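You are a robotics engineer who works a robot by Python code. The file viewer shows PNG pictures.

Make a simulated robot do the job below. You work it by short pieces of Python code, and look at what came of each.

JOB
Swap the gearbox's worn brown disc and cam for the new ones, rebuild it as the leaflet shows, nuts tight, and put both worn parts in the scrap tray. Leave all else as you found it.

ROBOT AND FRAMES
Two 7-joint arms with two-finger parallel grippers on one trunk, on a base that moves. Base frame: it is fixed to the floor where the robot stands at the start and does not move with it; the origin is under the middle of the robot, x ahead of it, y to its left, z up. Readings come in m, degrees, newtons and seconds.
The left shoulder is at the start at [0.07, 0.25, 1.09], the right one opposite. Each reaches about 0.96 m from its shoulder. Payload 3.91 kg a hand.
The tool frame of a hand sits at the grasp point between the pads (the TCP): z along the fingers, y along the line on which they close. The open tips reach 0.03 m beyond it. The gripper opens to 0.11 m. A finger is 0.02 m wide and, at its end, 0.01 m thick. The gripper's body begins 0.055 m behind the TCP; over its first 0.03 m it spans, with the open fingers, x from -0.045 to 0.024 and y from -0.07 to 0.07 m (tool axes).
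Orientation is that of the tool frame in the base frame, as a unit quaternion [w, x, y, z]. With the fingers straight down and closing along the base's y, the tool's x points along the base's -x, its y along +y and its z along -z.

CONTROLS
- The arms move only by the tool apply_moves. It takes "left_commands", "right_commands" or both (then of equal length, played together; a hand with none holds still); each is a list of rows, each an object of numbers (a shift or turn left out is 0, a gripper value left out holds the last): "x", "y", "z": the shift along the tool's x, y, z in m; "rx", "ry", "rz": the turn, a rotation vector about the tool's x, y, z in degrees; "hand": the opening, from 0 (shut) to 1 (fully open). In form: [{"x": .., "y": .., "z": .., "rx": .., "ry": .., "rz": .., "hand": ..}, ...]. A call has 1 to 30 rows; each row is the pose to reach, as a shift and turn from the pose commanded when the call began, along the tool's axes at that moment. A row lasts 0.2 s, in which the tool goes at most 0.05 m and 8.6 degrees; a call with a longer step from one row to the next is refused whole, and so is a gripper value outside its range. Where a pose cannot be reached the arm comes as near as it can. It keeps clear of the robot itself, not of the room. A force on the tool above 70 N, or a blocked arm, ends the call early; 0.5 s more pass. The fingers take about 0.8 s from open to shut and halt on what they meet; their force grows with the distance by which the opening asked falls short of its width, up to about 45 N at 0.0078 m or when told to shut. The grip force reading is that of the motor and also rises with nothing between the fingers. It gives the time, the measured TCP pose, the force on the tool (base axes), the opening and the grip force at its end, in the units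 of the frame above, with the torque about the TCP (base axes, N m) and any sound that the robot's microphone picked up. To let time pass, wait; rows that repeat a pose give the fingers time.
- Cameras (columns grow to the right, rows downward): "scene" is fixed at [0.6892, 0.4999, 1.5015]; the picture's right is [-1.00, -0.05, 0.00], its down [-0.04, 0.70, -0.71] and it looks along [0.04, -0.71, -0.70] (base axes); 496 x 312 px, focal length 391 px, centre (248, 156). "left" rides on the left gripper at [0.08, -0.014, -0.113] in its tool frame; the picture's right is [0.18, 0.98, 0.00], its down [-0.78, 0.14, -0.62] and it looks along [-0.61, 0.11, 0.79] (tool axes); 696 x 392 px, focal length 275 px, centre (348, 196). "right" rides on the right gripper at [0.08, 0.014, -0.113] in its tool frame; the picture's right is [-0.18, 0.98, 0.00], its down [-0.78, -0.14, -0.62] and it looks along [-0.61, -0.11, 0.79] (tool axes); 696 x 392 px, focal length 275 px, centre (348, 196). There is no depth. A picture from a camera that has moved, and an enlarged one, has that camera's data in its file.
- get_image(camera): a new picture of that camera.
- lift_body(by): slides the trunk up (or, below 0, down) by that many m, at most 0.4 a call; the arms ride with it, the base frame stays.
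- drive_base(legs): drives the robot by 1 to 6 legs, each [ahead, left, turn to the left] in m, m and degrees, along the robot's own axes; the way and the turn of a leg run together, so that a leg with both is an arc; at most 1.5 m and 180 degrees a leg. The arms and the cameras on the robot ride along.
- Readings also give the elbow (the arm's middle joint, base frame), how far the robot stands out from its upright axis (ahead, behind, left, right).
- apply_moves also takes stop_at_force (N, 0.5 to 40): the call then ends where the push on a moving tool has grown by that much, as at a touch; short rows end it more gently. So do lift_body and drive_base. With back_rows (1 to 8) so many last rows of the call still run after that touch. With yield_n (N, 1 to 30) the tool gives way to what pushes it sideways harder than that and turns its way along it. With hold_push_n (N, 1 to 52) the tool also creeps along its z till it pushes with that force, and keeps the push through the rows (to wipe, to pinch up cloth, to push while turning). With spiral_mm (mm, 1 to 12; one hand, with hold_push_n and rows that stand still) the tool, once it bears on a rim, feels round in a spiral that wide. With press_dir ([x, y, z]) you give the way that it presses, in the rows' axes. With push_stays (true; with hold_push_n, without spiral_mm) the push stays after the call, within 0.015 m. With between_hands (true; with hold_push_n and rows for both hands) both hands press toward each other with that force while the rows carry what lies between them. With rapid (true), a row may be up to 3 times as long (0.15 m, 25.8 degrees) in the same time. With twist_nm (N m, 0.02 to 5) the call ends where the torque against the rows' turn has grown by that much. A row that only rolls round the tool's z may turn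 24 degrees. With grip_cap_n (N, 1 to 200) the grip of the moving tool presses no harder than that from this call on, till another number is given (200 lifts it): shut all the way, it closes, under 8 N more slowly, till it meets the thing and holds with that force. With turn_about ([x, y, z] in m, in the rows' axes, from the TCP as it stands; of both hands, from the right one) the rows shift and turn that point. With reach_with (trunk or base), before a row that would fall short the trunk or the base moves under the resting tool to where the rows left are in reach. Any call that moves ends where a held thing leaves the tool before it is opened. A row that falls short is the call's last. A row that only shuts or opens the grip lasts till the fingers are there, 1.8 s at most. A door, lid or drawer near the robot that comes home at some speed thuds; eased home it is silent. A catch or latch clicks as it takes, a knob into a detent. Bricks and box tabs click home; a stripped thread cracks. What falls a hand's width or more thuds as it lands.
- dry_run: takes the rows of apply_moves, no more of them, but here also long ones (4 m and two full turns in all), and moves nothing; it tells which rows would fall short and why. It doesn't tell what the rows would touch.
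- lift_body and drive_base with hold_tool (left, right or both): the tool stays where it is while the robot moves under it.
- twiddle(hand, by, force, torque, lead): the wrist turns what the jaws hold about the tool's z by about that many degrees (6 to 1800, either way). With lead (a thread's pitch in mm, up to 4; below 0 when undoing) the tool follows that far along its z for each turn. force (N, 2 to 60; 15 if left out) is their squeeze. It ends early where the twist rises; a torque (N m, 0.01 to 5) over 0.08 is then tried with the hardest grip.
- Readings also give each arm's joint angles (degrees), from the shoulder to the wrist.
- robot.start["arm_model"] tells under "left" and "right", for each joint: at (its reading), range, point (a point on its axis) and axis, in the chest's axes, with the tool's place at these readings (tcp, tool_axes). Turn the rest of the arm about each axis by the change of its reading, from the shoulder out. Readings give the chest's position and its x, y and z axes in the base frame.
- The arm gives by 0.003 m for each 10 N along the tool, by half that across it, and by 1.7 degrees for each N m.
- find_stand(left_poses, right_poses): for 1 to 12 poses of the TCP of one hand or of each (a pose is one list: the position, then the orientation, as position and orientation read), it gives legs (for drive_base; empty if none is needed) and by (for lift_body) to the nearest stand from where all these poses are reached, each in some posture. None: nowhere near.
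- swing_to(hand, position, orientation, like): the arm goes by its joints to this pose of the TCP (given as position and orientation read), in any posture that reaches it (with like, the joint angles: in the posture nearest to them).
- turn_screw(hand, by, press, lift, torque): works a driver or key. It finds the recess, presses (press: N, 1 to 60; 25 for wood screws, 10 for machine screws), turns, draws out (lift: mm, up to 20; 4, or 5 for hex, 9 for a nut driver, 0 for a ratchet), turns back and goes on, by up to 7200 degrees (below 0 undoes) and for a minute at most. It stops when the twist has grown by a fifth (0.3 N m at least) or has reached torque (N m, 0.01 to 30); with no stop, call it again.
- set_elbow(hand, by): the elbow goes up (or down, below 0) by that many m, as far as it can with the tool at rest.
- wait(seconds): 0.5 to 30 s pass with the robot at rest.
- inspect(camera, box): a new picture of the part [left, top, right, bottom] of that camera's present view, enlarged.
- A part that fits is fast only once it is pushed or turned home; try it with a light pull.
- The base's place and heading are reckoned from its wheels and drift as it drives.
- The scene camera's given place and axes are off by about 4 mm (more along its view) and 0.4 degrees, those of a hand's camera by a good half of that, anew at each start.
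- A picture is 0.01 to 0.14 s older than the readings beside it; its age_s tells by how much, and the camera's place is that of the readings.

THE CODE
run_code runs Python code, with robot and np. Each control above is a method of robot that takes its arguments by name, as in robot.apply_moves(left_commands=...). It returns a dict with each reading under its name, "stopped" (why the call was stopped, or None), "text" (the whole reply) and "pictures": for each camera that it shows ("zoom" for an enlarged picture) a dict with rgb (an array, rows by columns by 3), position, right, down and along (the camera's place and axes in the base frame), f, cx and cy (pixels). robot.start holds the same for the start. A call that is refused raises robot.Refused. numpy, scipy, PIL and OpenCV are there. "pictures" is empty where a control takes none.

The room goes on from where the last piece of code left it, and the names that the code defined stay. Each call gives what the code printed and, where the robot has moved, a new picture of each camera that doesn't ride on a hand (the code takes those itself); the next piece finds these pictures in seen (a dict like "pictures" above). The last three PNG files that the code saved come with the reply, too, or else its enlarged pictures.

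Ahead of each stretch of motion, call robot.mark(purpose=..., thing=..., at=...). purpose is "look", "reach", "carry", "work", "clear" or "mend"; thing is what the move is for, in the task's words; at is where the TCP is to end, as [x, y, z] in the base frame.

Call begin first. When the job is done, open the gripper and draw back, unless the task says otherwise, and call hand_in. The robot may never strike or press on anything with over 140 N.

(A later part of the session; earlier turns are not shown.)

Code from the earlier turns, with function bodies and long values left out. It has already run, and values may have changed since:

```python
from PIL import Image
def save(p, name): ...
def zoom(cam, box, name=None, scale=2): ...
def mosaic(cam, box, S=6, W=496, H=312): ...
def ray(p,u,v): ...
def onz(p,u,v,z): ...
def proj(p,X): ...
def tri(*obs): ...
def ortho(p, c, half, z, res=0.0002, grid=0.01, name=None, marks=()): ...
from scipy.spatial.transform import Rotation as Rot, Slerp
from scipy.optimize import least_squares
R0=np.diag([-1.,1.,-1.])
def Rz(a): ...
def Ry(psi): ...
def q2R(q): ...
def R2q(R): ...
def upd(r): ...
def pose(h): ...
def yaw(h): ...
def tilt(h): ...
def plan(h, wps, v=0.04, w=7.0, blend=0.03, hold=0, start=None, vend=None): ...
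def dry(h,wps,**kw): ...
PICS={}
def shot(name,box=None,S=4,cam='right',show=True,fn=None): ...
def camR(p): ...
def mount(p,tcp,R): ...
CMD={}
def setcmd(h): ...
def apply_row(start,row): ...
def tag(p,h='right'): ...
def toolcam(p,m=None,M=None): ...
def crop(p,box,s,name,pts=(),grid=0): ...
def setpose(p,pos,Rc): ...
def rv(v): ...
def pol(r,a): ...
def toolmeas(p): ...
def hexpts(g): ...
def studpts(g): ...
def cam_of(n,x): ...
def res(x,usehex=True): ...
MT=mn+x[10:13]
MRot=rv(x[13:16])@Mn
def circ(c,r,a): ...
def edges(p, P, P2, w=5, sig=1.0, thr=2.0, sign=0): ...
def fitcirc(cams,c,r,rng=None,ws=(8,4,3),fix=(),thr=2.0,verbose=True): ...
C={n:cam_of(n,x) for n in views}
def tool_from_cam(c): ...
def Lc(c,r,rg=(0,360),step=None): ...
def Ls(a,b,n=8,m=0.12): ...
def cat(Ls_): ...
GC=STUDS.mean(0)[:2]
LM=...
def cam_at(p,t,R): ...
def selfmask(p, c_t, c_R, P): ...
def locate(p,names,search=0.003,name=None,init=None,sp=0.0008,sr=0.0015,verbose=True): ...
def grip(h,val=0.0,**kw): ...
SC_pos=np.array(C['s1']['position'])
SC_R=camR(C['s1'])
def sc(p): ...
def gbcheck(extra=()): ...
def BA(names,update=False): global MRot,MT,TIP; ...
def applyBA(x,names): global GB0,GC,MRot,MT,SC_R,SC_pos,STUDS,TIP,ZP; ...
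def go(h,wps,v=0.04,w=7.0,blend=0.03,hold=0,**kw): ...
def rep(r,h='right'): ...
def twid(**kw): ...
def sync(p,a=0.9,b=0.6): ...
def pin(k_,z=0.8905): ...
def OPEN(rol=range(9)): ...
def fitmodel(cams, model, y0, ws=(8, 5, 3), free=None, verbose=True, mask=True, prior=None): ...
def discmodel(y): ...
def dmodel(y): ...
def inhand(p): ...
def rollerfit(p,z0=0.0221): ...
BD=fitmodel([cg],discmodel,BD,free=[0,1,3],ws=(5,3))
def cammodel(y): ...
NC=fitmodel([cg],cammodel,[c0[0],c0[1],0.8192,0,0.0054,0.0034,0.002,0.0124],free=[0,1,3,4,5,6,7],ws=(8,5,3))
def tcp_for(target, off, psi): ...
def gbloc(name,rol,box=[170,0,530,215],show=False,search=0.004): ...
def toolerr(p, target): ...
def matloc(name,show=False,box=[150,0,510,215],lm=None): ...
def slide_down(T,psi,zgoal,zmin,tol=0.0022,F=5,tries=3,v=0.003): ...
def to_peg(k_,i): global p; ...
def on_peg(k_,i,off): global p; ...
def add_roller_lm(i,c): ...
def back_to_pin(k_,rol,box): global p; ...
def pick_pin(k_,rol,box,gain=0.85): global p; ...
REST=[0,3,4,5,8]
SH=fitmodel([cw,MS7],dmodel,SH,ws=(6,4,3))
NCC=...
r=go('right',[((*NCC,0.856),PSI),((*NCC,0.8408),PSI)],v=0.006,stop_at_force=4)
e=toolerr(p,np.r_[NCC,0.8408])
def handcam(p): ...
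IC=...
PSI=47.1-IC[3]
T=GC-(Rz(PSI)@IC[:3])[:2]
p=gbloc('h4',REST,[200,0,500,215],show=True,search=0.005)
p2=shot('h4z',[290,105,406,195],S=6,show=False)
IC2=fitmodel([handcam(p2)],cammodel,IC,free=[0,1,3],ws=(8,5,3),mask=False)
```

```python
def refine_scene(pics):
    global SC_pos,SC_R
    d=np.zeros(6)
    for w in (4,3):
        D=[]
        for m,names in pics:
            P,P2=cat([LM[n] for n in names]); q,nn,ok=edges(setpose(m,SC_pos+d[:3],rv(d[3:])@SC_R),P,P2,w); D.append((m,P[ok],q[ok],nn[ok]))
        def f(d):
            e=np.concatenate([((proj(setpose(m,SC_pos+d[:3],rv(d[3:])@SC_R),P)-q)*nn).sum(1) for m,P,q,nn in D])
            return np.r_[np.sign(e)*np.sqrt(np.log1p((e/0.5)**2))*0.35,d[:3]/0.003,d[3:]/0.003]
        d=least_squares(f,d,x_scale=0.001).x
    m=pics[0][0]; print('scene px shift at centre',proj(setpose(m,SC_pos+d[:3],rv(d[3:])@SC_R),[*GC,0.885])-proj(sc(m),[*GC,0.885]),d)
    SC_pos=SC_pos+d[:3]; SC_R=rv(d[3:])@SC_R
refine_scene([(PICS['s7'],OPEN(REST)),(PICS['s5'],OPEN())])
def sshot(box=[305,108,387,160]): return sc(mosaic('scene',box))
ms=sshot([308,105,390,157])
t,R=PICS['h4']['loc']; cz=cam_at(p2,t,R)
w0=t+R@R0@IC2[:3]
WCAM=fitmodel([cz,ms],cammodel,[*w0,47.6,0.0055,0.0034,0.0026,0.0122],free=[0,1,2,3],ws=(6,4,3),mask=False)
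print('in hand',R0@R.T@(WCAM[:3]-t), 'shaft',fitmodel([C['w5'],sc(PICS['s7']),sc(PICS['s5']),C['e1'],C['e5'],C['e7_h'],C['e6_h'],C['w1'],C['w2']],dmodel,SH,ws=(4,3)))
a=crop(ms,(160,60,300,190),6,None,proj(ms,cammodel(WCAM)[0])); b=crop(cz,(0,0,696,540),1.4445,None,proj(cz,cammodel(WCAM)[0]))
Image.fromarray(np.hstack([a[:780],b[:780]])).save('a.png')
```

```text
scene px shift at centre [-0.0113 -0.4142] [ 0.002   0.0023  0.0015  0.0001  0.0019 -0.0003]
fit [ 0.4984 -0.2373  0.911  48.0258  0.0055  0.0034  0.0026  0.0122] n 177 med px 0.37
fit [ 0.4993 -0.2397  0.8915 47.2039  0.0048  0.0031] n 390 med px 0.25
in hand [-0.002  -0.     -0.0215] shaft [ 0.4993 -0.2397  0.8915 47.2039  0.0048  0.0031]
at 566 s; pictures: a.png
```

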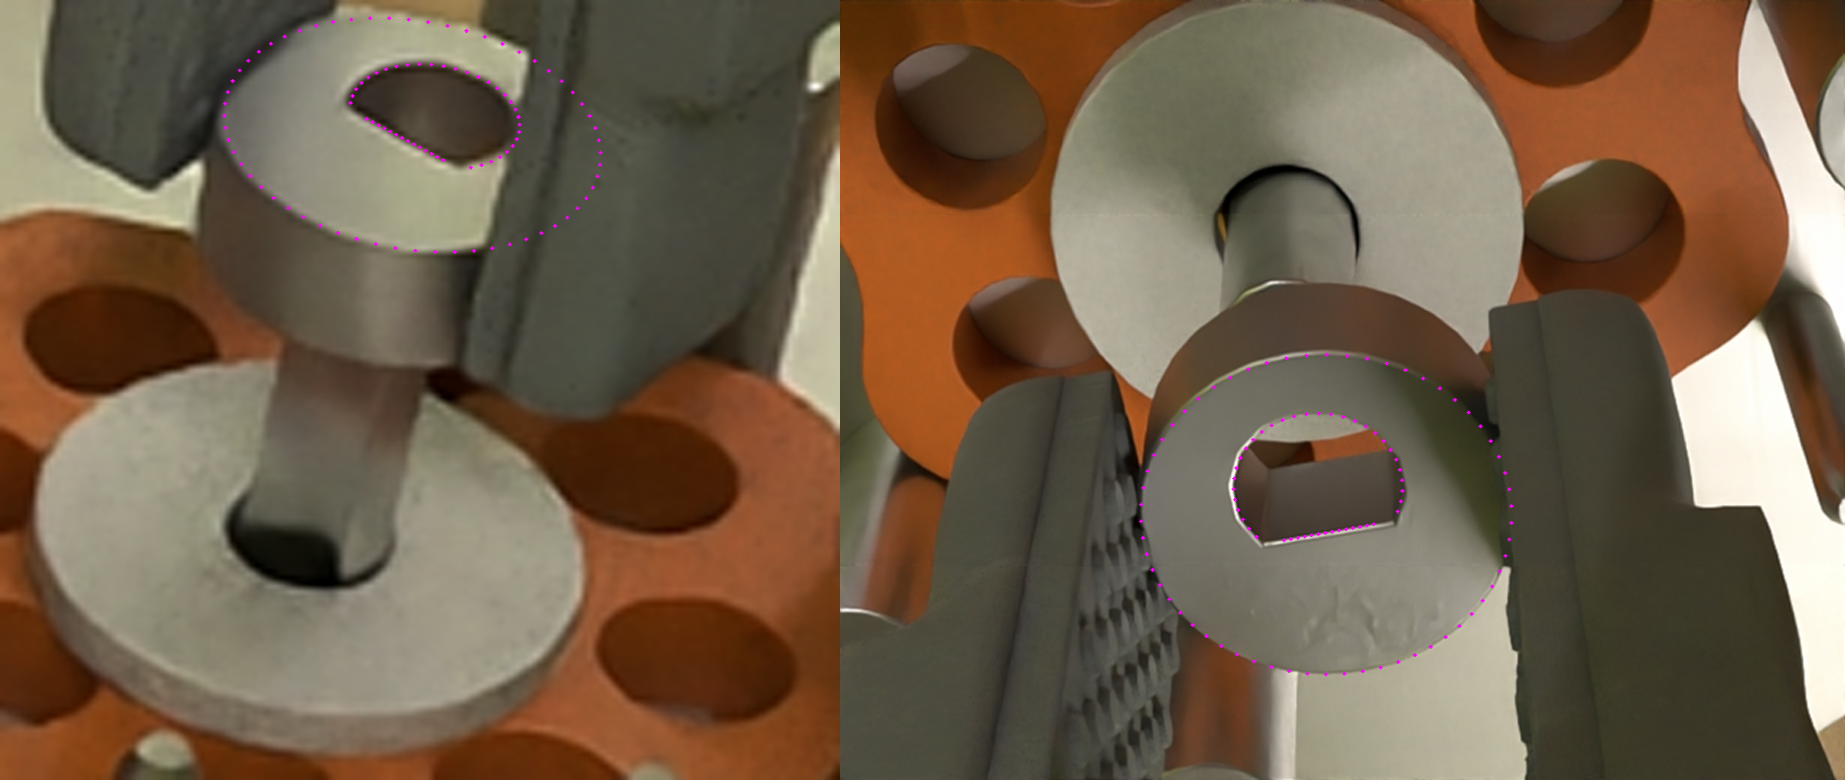

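```python
SHC=np.array([0.4993,-0.2397]); ICV=R0@R.T@(WCAM[:3]-t); PSI=47.2-(WCAM[3]-46.56)
T=SHC-(Rz(PSI)@ICV)[:2]; print(T,PSI)
sync(p,0.85,0.6)
go('right',[((*T,0.9255),PSI)],v=0.004)
p=gbloc('h5',REST,[200,0,500,215],show=False,search=0.003); e=toolerr(p,np.r_[T,0.9255]); print(e)
save(p,'a.png')
```

```text
[ 0.5007 -0.2382] 45.734204582122196
t 567.4 | p [ 0.5013 -0.2389  0.9248] yaw 45.54 tilt [-0.11 -0.04] F [0.4, -0.8, -0.3] T [-0.02, 0.01, 0.01] open 0.0235 gf 31.4
    meas-cmd mm [ 0.6 -0.7 -0.7] deg [ 0.04 -0.11 -0.19]
located [ 0.5008 -0.2381  0.9244] rot [ 0.13 -0.07 45.57] | vs meas mm [-0.28  0.85 -0.31] vs cmd mm [ 0.08  0.12 -1.1 ] n 467 med 0.51
[-0.1395  0.021  -1.0993]
at 567 s; pictures: scene, a.png
```

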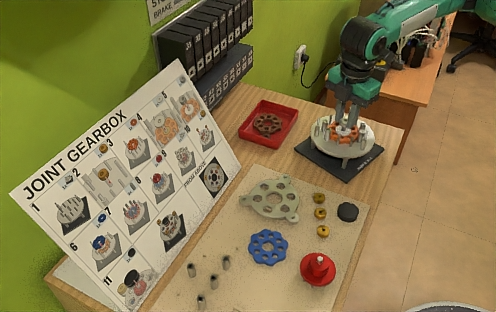

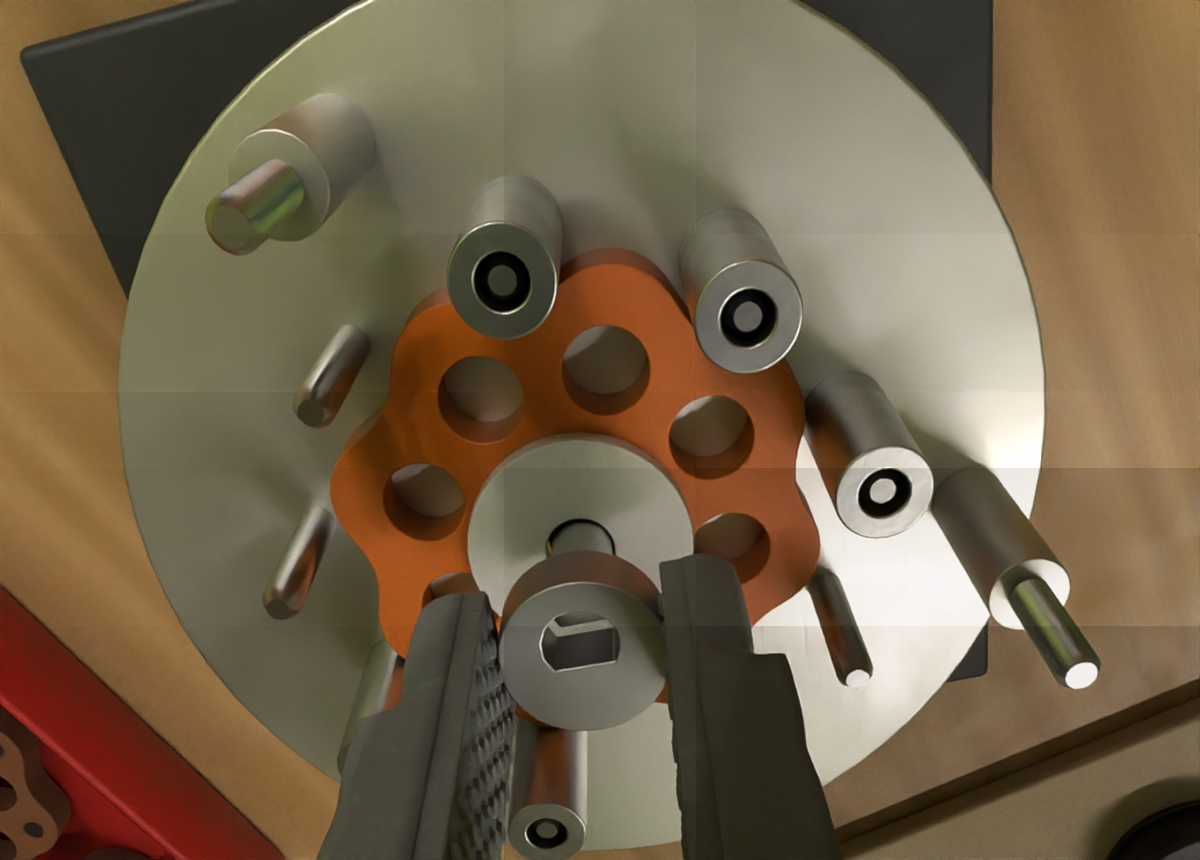

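```python
CMD['right'][0][2]=p['loc'][0][2]
r=go('right',[((*T,0.9005),PSI)],v=0.002,stop_at_force=5)
p=gbloc('h6',REST,[200,0,500,215],show=False,search=0.003); e=toolerr(p,np.r_[T,0.9042]); print(e)
save(p,'a.png')
```

```text
t 570.7 | p [ 0.4997 -0.2388  0.9049] yaw 45.54 tilt [-0.11 -0.04] F [0.0, 0.3, 0.5] T [0.02, -0.03, -0.01] open 0.0235 gf 31.0
    stopped in row 14 (right hand): the force on the tool changed by as much as was asked; the commanded pose now lies on the row's line, as far along as the tool got
    meas-cmd mm [-1.  -0.6  4.4] deg [ 0.04 -0.11 -0.19]
    (cmd z reset)
located [ 0.5006 -0.2388  0.9044] rot [ 0.19 -0.09 45.59] | vs meas mm [ 0.3  -0.31 -0.63] vs cmd mm [-0.08 -0.55 -0.54] n 404 med 0.52
[ 0.4503 -0.328   0.1619]
at 571 s; pictures: scene, a.png
```

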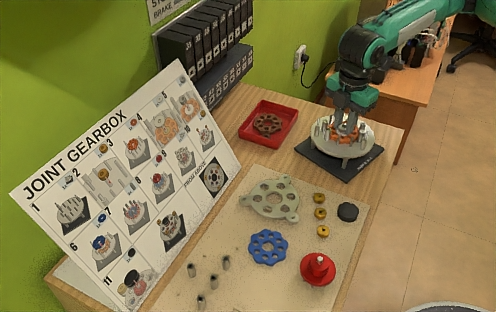

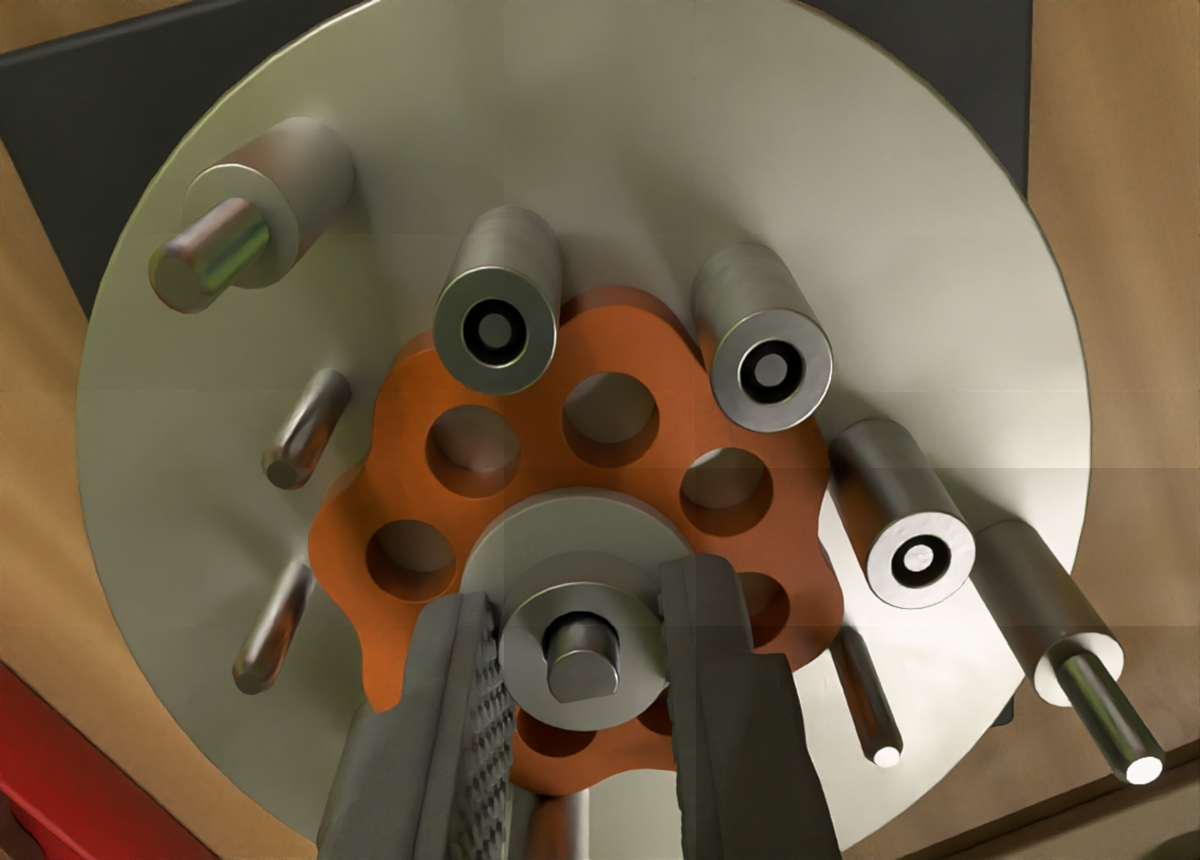

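```python
robot.mark(purpose='clear',thing='new cam on the shaft',at=[*T,0.95])
grip('right',0.033)
p=gbloc('h7',REST,[230,0,470,215],show=False,search=0.003)
NCW=fitcirc([C['h7']],(*(SHC+pol(0.0025,47)[:2]),0.8827),0.0122,fix='z',ws=(8,4,3)); print((NCW[:2]-GC)*1e3)
sync(p,0.6,0.5)
PSD=BD[3]+4.45; TB=tcp_for(BD,(0.0052,0),PSD)
robot.mark(purpose='reach',thing='new blue disc',at=[*TB,0.8405])
go('right',[((*T,0.972),PSI,0.033),((0.60,-0.08,0.972),30,0.07),((*TB,0.93),PSD,0.089),((*TB,0.862),PSD,0.089)],blend=0.025,v=0.04)
p=shot('b1',[200,0,500,215],S=4,show=False); C['b1']=locate(p,['bdisc'],search=0.005,name='a.png'); print(toolerr(p,np.r_[TB,0.862]))
ms=sshot([240,92,390,160]); Image.fromarray(ms['rgb']).resize((1800,816),Image.LANCZOS).save('s.png')
```

```text
t 571.3 | p [ 0.501  -0.2419  0.9039] yaw 45.54 tilt [-0.11 -0.04] F [-0.2, 0.1, 0.5] T [0.01, 0.03, -0.01] open 0.0325 gf 0.0
located [ 0.5005 -0.2404  0.9044] rot [ 0.17 -0.07 45.6 ] | vs meas mm [-0.46  0.75  0.11] vs cmd mm [-0.22 -2.14 -0.5 ] n 313 med 0.53
circle [ 0.501  -0.2382  0.8827  0.0122] n 110 med px 0.27
[1.6799 1.3493]
t 574.7 | p [0.6849 0.0651 0.8628] yaw 14.82 tilt [-0.24  0.08] F [-0.8, -0.2, -0.1] T [0.0, 0.01, 0.01] open 0.0945 gf 0.1
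    meas-cmd mm [2.  1.  0.8] deg [-0.08 -0.24 -0.14]
located [0.6854 0.0653 0.8639] rot [-0.09 -0.23 14.76] | vs meas mm [ 0.34 -0.09  1.36] vs cmd mm [2.46 1.12 1.94] n 299 med 0.25
[-2.6752  0.4522  1.942 ]
at 575 s; pictures: scene, a.png, s.png
```

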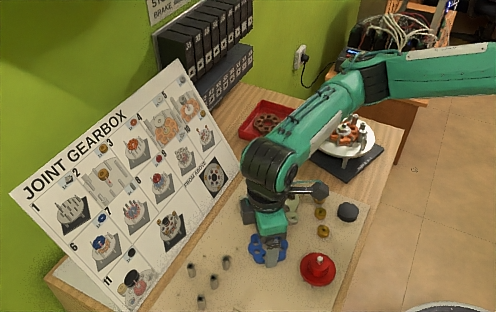

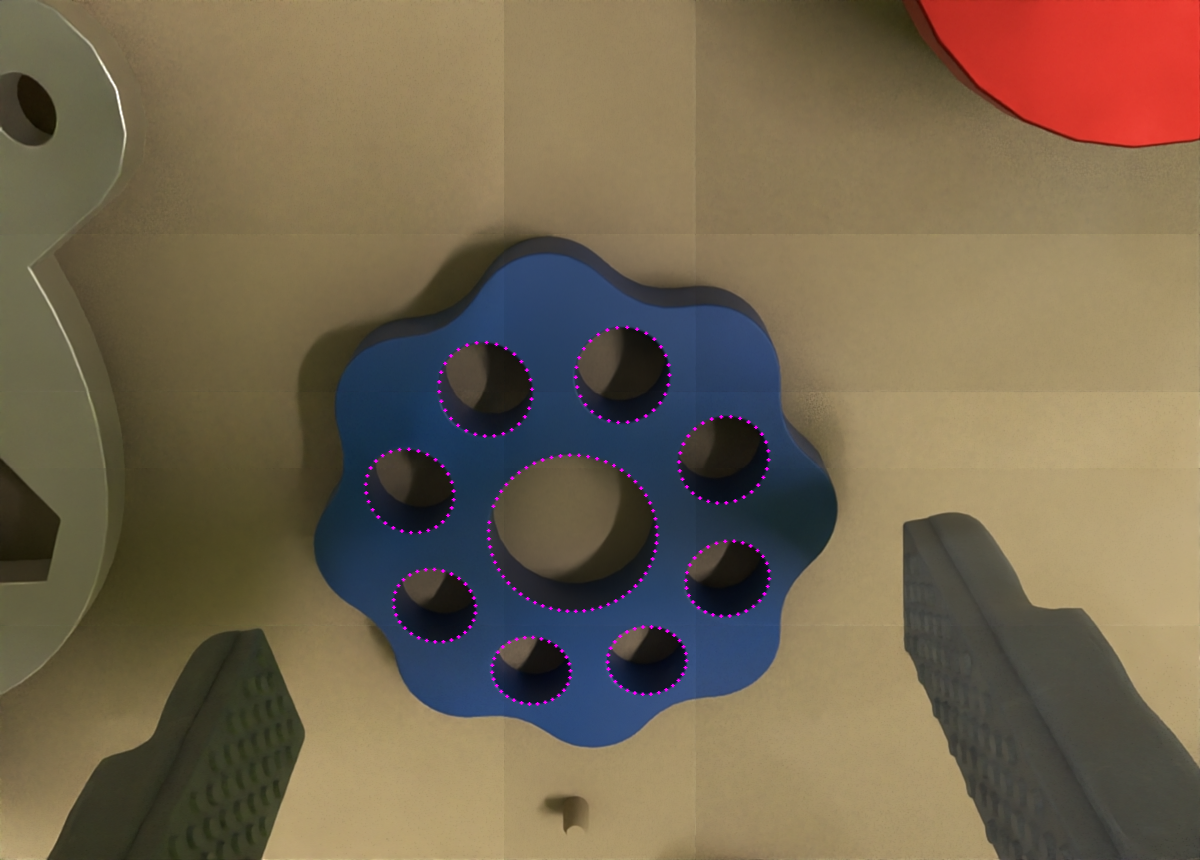

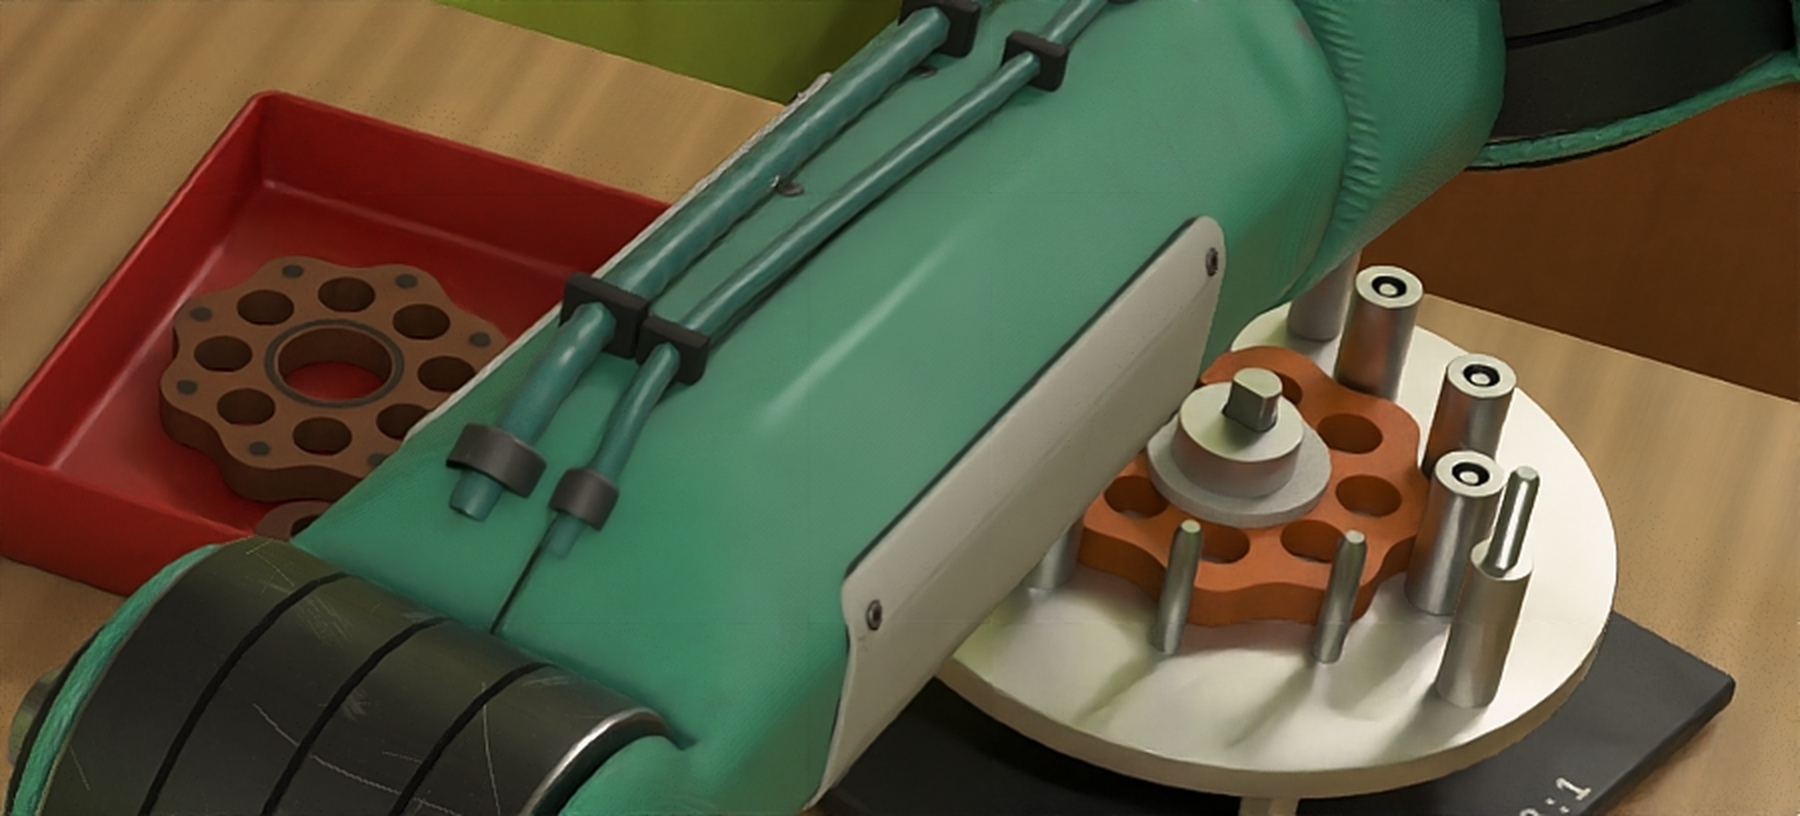

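```python
sync(p,0.85,0.5)
r=go('right',[((*TB,0.853),PSD,0.089),((*TB,0.8412),PSD,0.088)],v=0.006,stop_at_force=4)
p=shot('b2',[220,20,480,215],S=4,show=False); C['b2']=locate(p,['bdisc'],search=0.003); e=toolerr(p,np.r_[TB,0.8412]); print(e)
if abs(e[0])>0.9 or abs(e[1])>1.2 or abs(e[2])>1.3:
    sync(p,0.85,0.3); go('right',[((*TB,0.8412),PSD,0.085)])
    p=shot('b2',[220,20,480,215],S=4,show=False); C['b2']=locate(p,['bdisc'],search=0.003); e=toolerr(p,np.r_[TB,0.8412]); print(e)
if abs(e[0])<1.3:
    grip('right',0,grip_cap_n=35)
    p=shot('b3',[220,20,480,215],S=4)
    ID=fitmodel([handcam(p)],discmodel,[-0.0052-e[0]*-1e-3,0,-0.0217-e[2]*1e-3,-4.45,0.0255,0.0066,0.013],free=[0,1,2,3],ws=(10,5,3),mask=False)
    fitmodel([handcam(PICS['w4'])],discmodel,[-0.0052,0,-0.021,-4.8,0.0255,0.0066,0.013],free=[0,1,2,3],ws=(10,5,3),mask=False)
```

```text
t 576.9 | p [0.6815 0.0651 0.8397] yaw 14.59 tilt [-0.08 -0.24] F [-0.4, -1.3, 0.7] T [-0.01, 0.01, 0.03] open 0.0887 gf 0.1
    meas-cmd mm [-1.4  1.  -1.5] deg [ 0.24 -0.08 -0.37]
located [0.6831 0.0636 0.8416] rot [ 0.25 -0.06 14.67] | vs meas mm [ 0.99 -0.63  0.94] vs cmd mm [ 0.19 -0.5   0.38] n 300 med 0.25
[-0.0597 -0.5298  0.3792]
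t 577.8 | p [0.6814 0.0649 0.8398] yaw 14.82 tilt [ 0.13 -0.1 ] F [-0.2, 0.1, 0.6] T [-0.01, 0.02, 0.02] open 0.0796 gf 30.2
fit [-0.005   0.     -0.0221 -4.0231  0.0255  0.0066  0.013 ] n 299 med px 0.26
fit [-0.0051 -0.     -0.0212 -4.7379  0.0255  0.0066  0.013 ] n 290 med px 0.46
at 578 s; pictures: scene, b3.png
```

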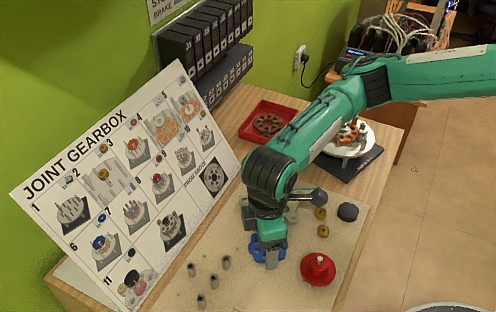

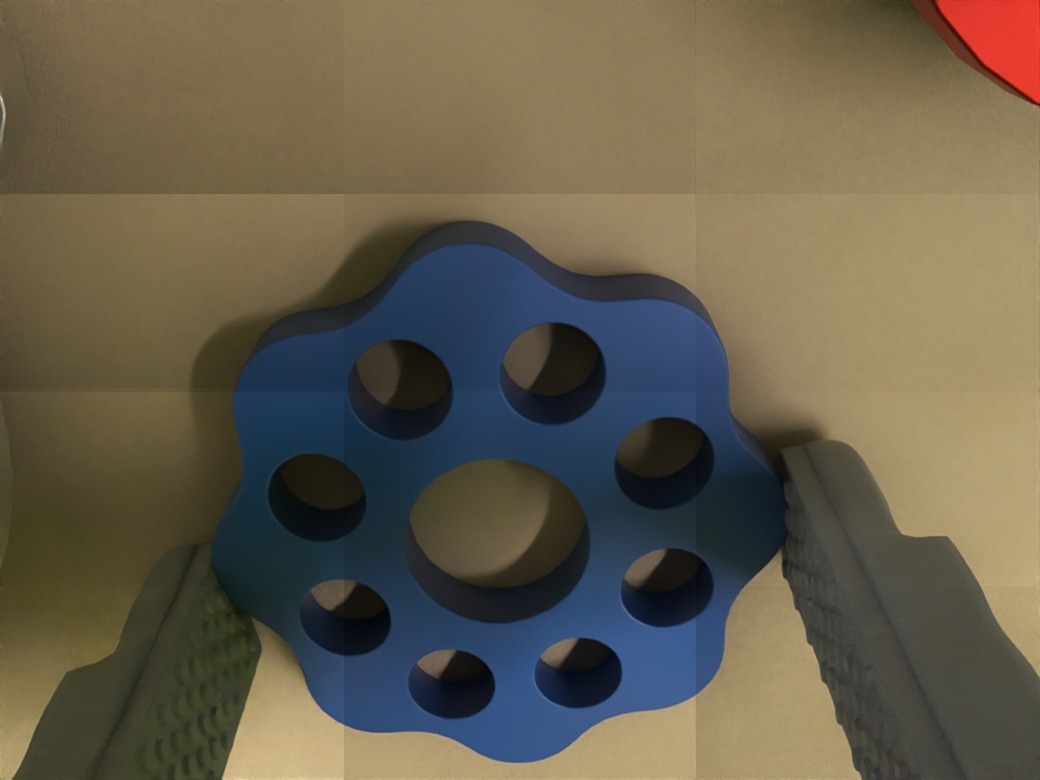

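```python
LOBE=3.0
def disc_target():
    psi=LOBE-ID[3]; return NCW[:2]-(Rz(psi)@ID[:3])[:2],psi
T,PSI=disc_target()
robot.mark(purpose='carry',thing='new blue disc, onto the cam',at=[*T,0.905])
sync(PICS['b2'],0.5,0.5)
go('right',[((*TB,0.90),PSD),((0.63,-0.03,0.975),11),((*T,0.978),PSI),((*T,0.932),PSI)],blend=0.03,v=0.03)
p=gbloc('b4',[3,4,5],[200,0,500,215],show=True,search=0.005); print(toolerr(p,np.r_[T,0.932]))
ID=fitmodel([handcam(p)],discmodel,ID,free=[0,1,2,3],ws=(10,5,3),mask=False)
Z=sc(zoom('scene',[310,100,380,150],'s.png'))
```

```text
t 582.5 | p [ 0.5052 -0.2377  0.9286] yaw 7.11 tilt [0.11 0.01] F [1.1, 0.0, -0.5] T [0.01, 0.02, -0.05] open 0.0796 gf 30.6
    meas-cmd mm [-0.9 -0.  -3.4] deg [-0.01  0.11  0.09]
located [ 0.5053 -0.2381  0.9298] rot [0.03 0.12 7.15] | vs meas mm [-0.74 -0.38 -0.07] vs cmd mm [-0.8  -0.49 -2.23] n 414 med 0.48
[ 0.8459 -0.392  -2.2328]
fit [-0.005   0.     -0.0221 -4.0006  0.0255  0.0066  0.013 ] n 295 med px 0.27
at 583 s; pictures: scene, b4.png, s.png
```

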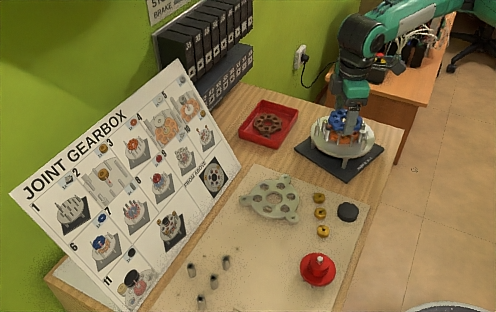

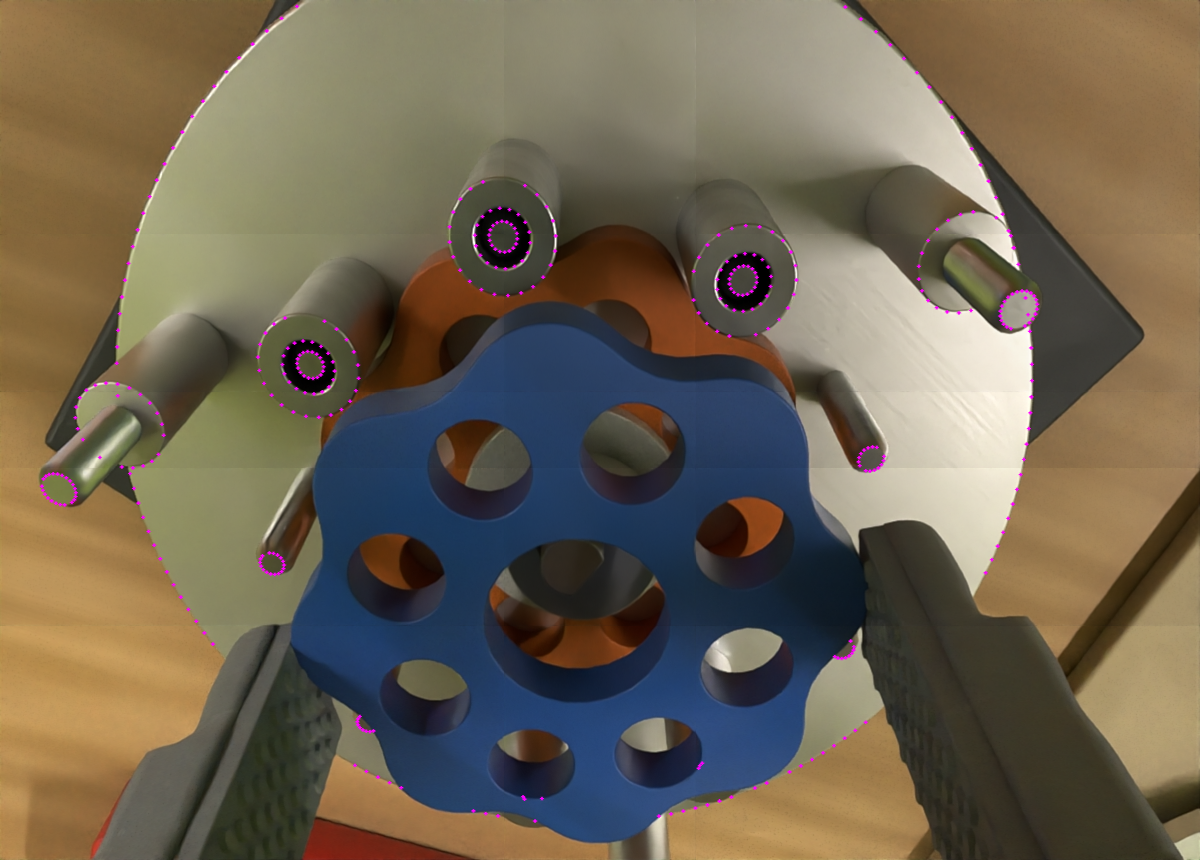

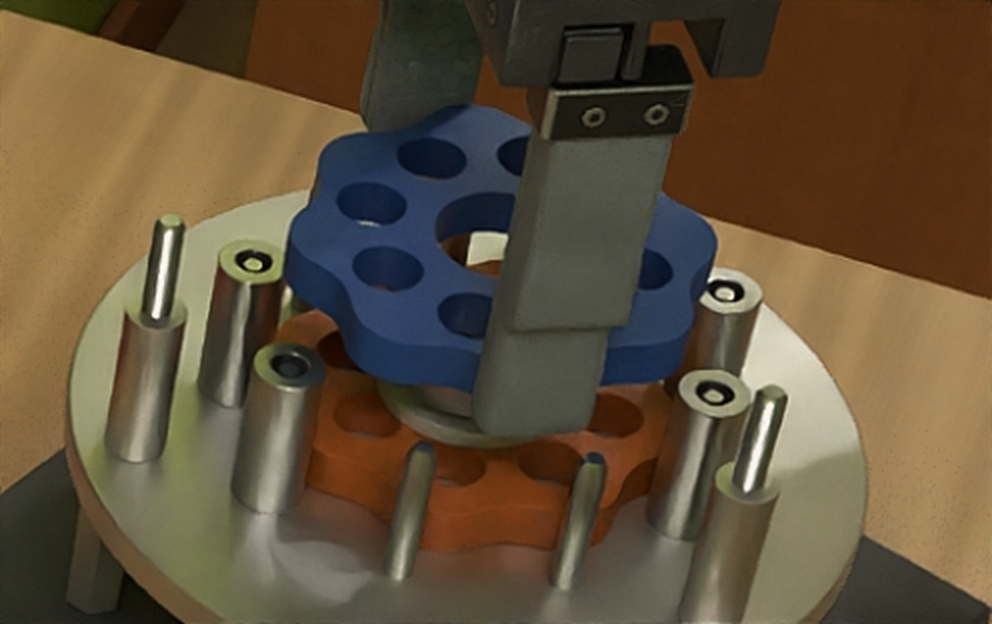

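```python
sync(p,0.8,0.5); CMD['right'][0][2]=p['loc'][0][2]
go('right',[((*T,0.9252),PSI)],v=0.003)
def discloc(name):
    p=gbloc(name,[3,4,5],[200,0,500,215],show=False,search=0.0025); t,R=p['loc']
    c=t+R@R0@ID[:3]; a=Rot.from_matrix(R@R0.T).as_rotvec(degrees=True)[2]+ID[3]
    print('disc centre err mm',((c[:2]-NCW[:2])*1e3).round(2),'top z',c[2].round(4),'lobe',a.round(2)); return p,(c[:2]-NCW[:2])*1e3,c[2]
p,e,zt=discloc('b5')
if np.linalg.norm(e)<0.6:
    CMD['right'][0][2]=p['loc'][0][2]
    r=go('right',[((*T,0.901),PSI)],v=0.002,stop_at_force=4)
    p,e,zt=discloc('b6')
save(p,'a.png')
```

```text
t 583.7 | p [ 0.5062 -0.2371  0.9253] yaw 7.11 tilt [0.11 0.01] F [0.1, -0.5, 0.8] T [0.0, 0.0, -0.02] open 0.0796 gf 30.8
    meas-cmd mm [0.1 0.6 0.1] deg [-0.01  0.11  0.09]
located [ 0.5062 -0.237   0.9262] rot [0.03 0.11 7.12] | vs meas mm [-0.18 -0.13  0.92] vs cmd mm [0.1  0.61 1.  ] n 416 med 0.46
disc centre err mm [0.07 0.6 ] top z 0.9041 lobe 3.12
at 584 s; pictures: scene, a.png
```

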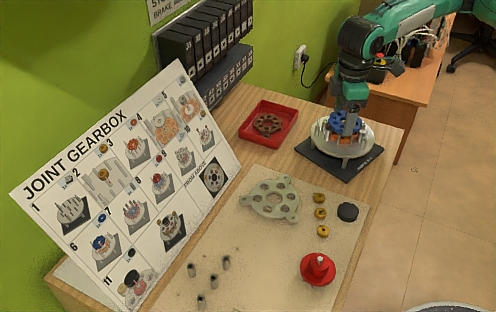

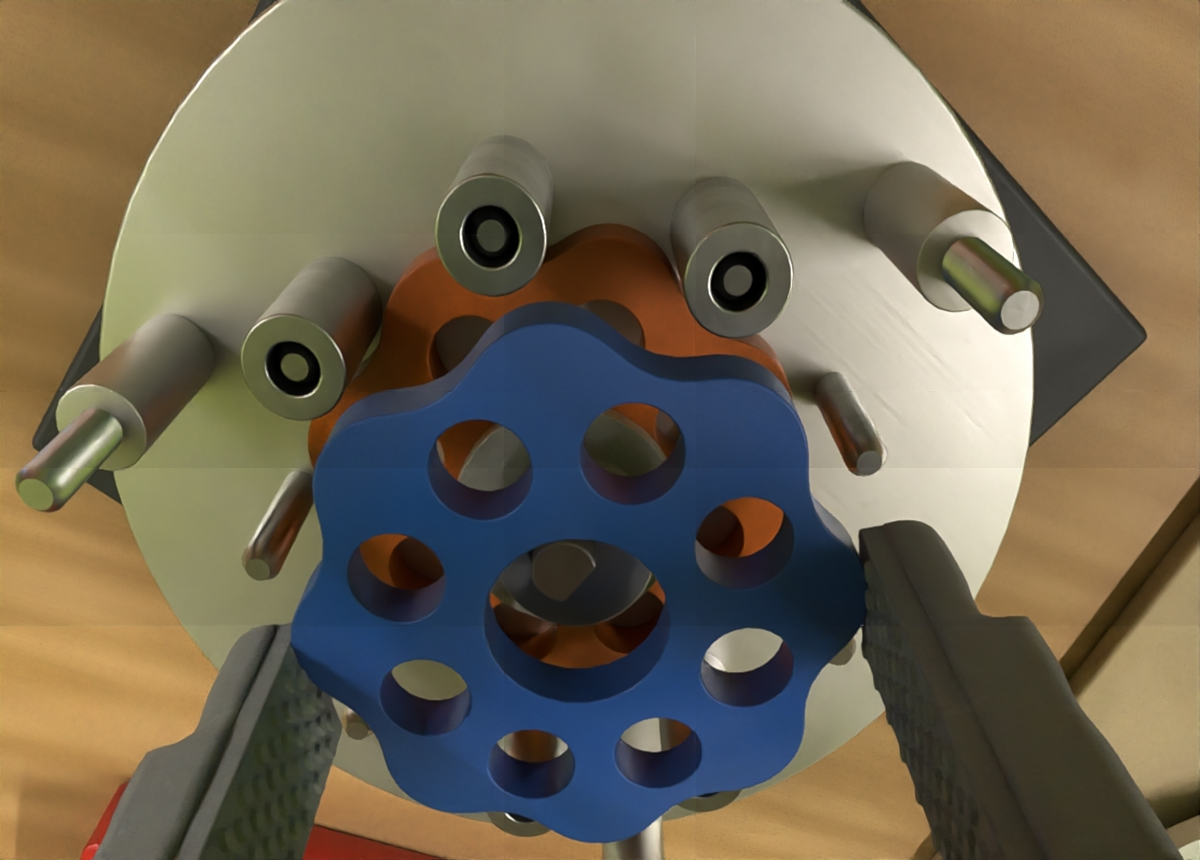

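```python
sync(p,0.5,0.3); CMD['right'][0][2]=p['loc'][0][2]
r=go('right',[((*T,0.921),PSI),((*T,0.901),PSI)],v=0.002,stop_at_force=4)
p,e,zt=discloc('b6')
save(p,'a.png')
```

```text
t 585.8 | p [ 0.5063 -0.2391  0.9174] yaw 7.00 tilt [-0.24  0.1 ] F [0.3, -0.9, 1.0] T [-0.01, 0.02, 0.01] open 0.0796 gf 31.2
    stopped in row 8 (right hand): the force on the tool changed by as much as was asked; the commanded pose now lies on the row's line, as far along as the tool got
    meas-cmd mm [ 0.2 -1.4 16.4] deg [-0.1  -0.24 -0.03]
    (cmd z reset)
located [ 0.5065 -0.2389  0.9169] rot [-0.12 -0.17  7.07] | vs meas mm [-0.57  0.53 -0.83] vs cmd mm [ 0.39 -1.26 -0.55] n 444 med 0.48
disc centre err mm [ 0.47 -1.32] top z 0.8947 lobe 3.07
at 586 s; pictures: scene, a.png
```

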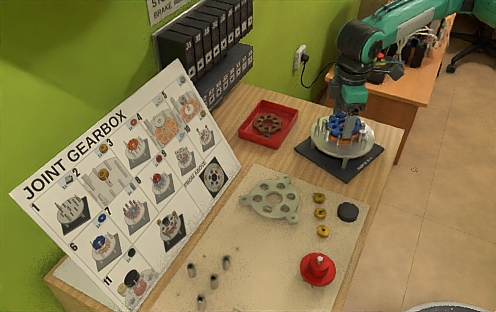

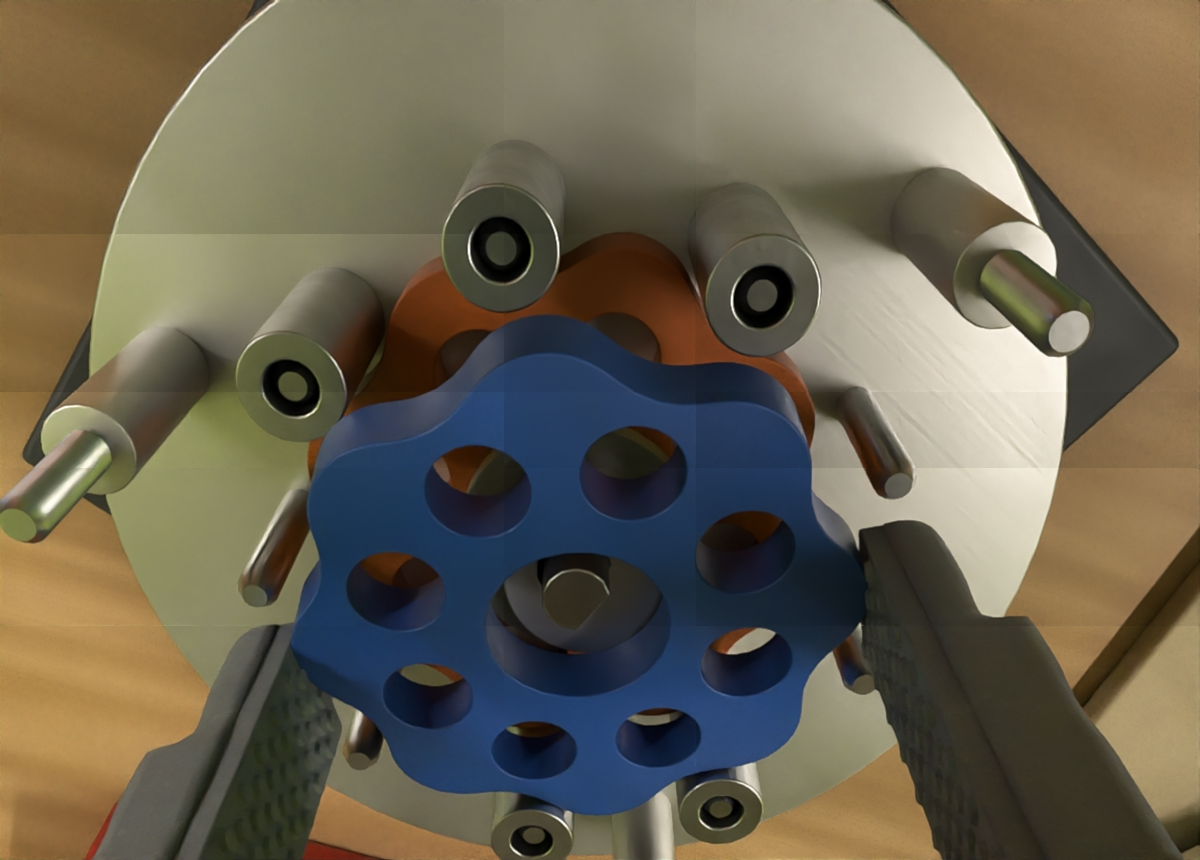

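```python
def disc6(y): # x,y,z,lobe angle, tilt about x, tilt about y (deg)
    P,P2=discmodel([0,0,0,y[3],0.0255,0.0066,0.013]); Rm=Rot.from_rotvec([y[4],y[5],0],degrees=True).as_matrix()
    return P@Rm.T+y[:3],P2@Rm.T+y[:3]
ms=sshot([308,105,390,157]); Image.fromarray(ms['rgb']).resize((1476,936),Image.LANCZOS).save('s.png')
def fit6(p,c,guess,cams2=()):
    best=None
    for g in guess:
        y=fitmodel([c],disc6,g,ws=(14,8,4,3),verbose=False,mask=False)
        P,P2=disc6(y); q,nn,ok=edges(c,P,P2,3); n_=(np.abs(((proj(c,P)-q)*nn).sum(1))[ok]<0.8).sum()
        if best is None or n_>best[0]: best=(n_,y)
    print(best); return best[1]
t,R=p['loc']; c0=t+R@R0@ID[:3]
D6=fit6(p,C['b6'],[[*c0,3,-a*0.13,a] for a in(6,9,12,15)])
print((D6[:2]-NCW[:2])*1e3)
crop(C['b6'],(200,150,1000,860),1.5,'a.png',proj(C['b6'],disc6(D6)[0]));
```

```text
(np.int64(285), array([ 0.5021, -0.2395,  0.8948,  3.4229, -1.6578, 10.0709]))
[ 1.0795 -1.2164]
at 586 s; pictures: s.png, a.png
```

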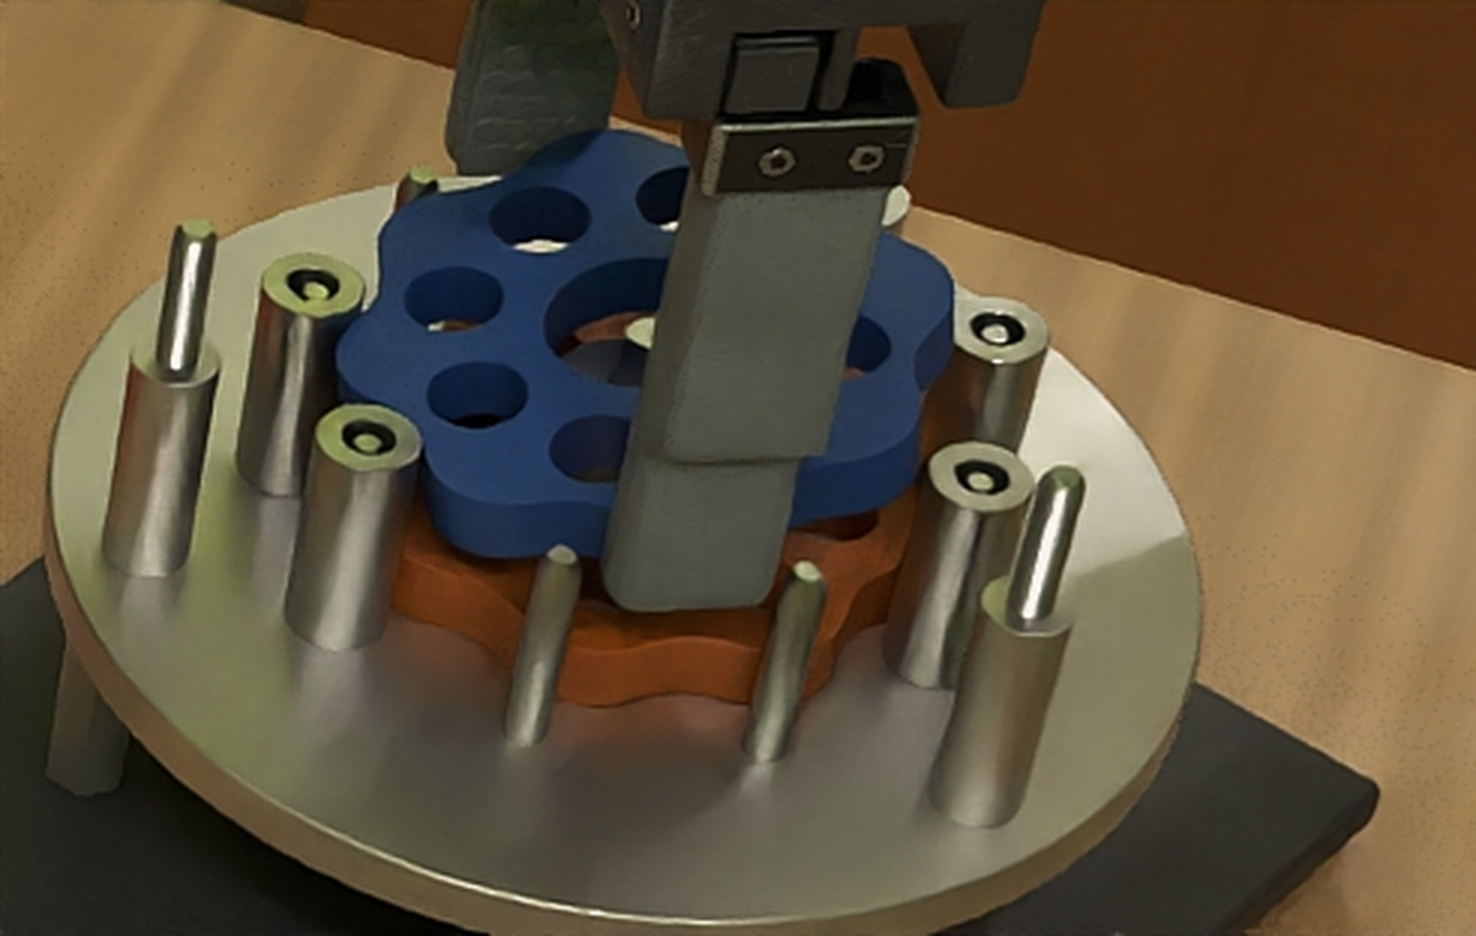

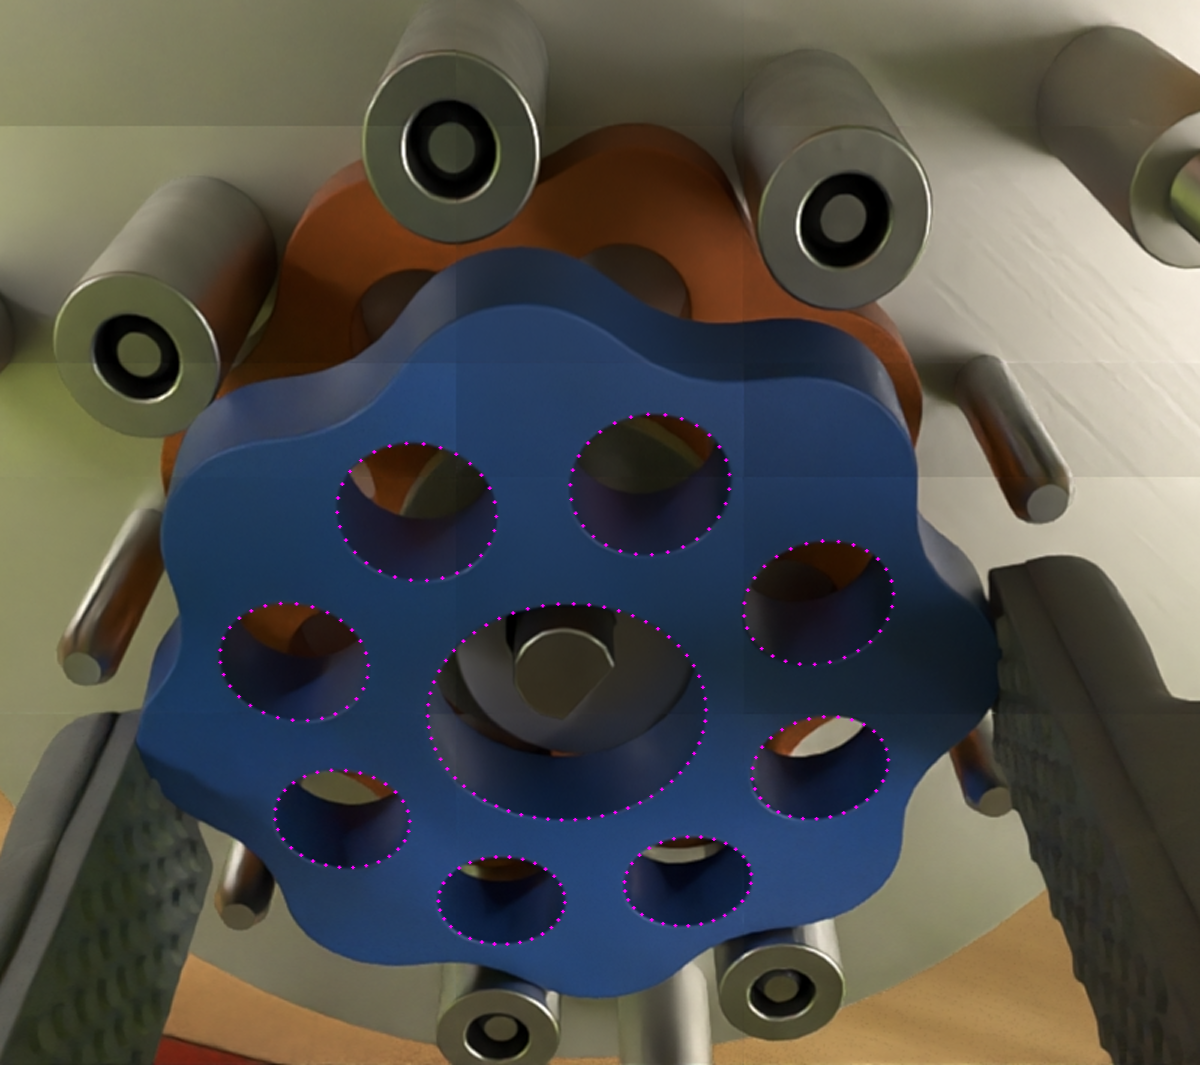

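```python
robot.mark(purpose='mend',thing='new blue disc: centre it off the roller and level it on the cam',at=[*T,0.905])
def disc6loc(name,prev):
    p=gbloc(name,[3,4,5],[200,0,500,215],show=False,search=0.0025); t,R=p['loc']; c0=t+R@R0@ID[:3]
    y=fit6(p,C[name],[[c0[0]+0.00007*a,c0[1],c0[2],3.2,-a*0.15,a] for a in sorted({round(prev),round(prev*0.66),round(prev*0.33),0})])
    n_=Rot.from_rotvec([y[4],y[5],0],degrees=True).as_matrix()[:,2]
    print('mid err mm',((y[:2]-0.005*n_[:2]-NCW[:2])*1e3).round(2),'top z',y[2].round(4),'lobe',y[3].round(2),'tilt',y[4:].round(2)); return p,y
CMD['right']=(np.r_[T+[0.0002,-0.001],0.9169],CMD['right'][1])
rows=plan('right',[((*T,0.9171),PSI)],start=CMD['right'])
for r_ in rows: r_['hand']=0.0
r=upd(robot.apply_moves(right_commands=rows,grip_cap_n=16)); rep(r); CMD['right']=apply_row(CMD['right'],rows[-1])
p,D6=disc6loc('b7',10)
save(p,'a.png')
```

```text
t 586.5 | p [ 0.5044 -0.2378  0.9172] yaw 7.00 tilt [-0.12  0.11] F [-0.2, -0.3, -0.1] T [0.0, -0.02, -0.01] open 0.0798 gf 18.8
located [ 0.5049 -0.2373  0.9171] rot [-0.12 -0.13  7.1 ] | vs meas mm [ 0.21  0.07 -0.03] vs cmd mm [-1.2   0.34 -0.03] n 434 med 0.48
(np.int64(288), array([ 0.5005, -0.2379,  0.895 ,  3.4539, -1.6525, 10.1347]))
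mid err mm [-1.43  0.23] top z 0.895 lobe 3.45 tilt [-1.65 10.13]
at 587 s; pictures: scene, a.png
```

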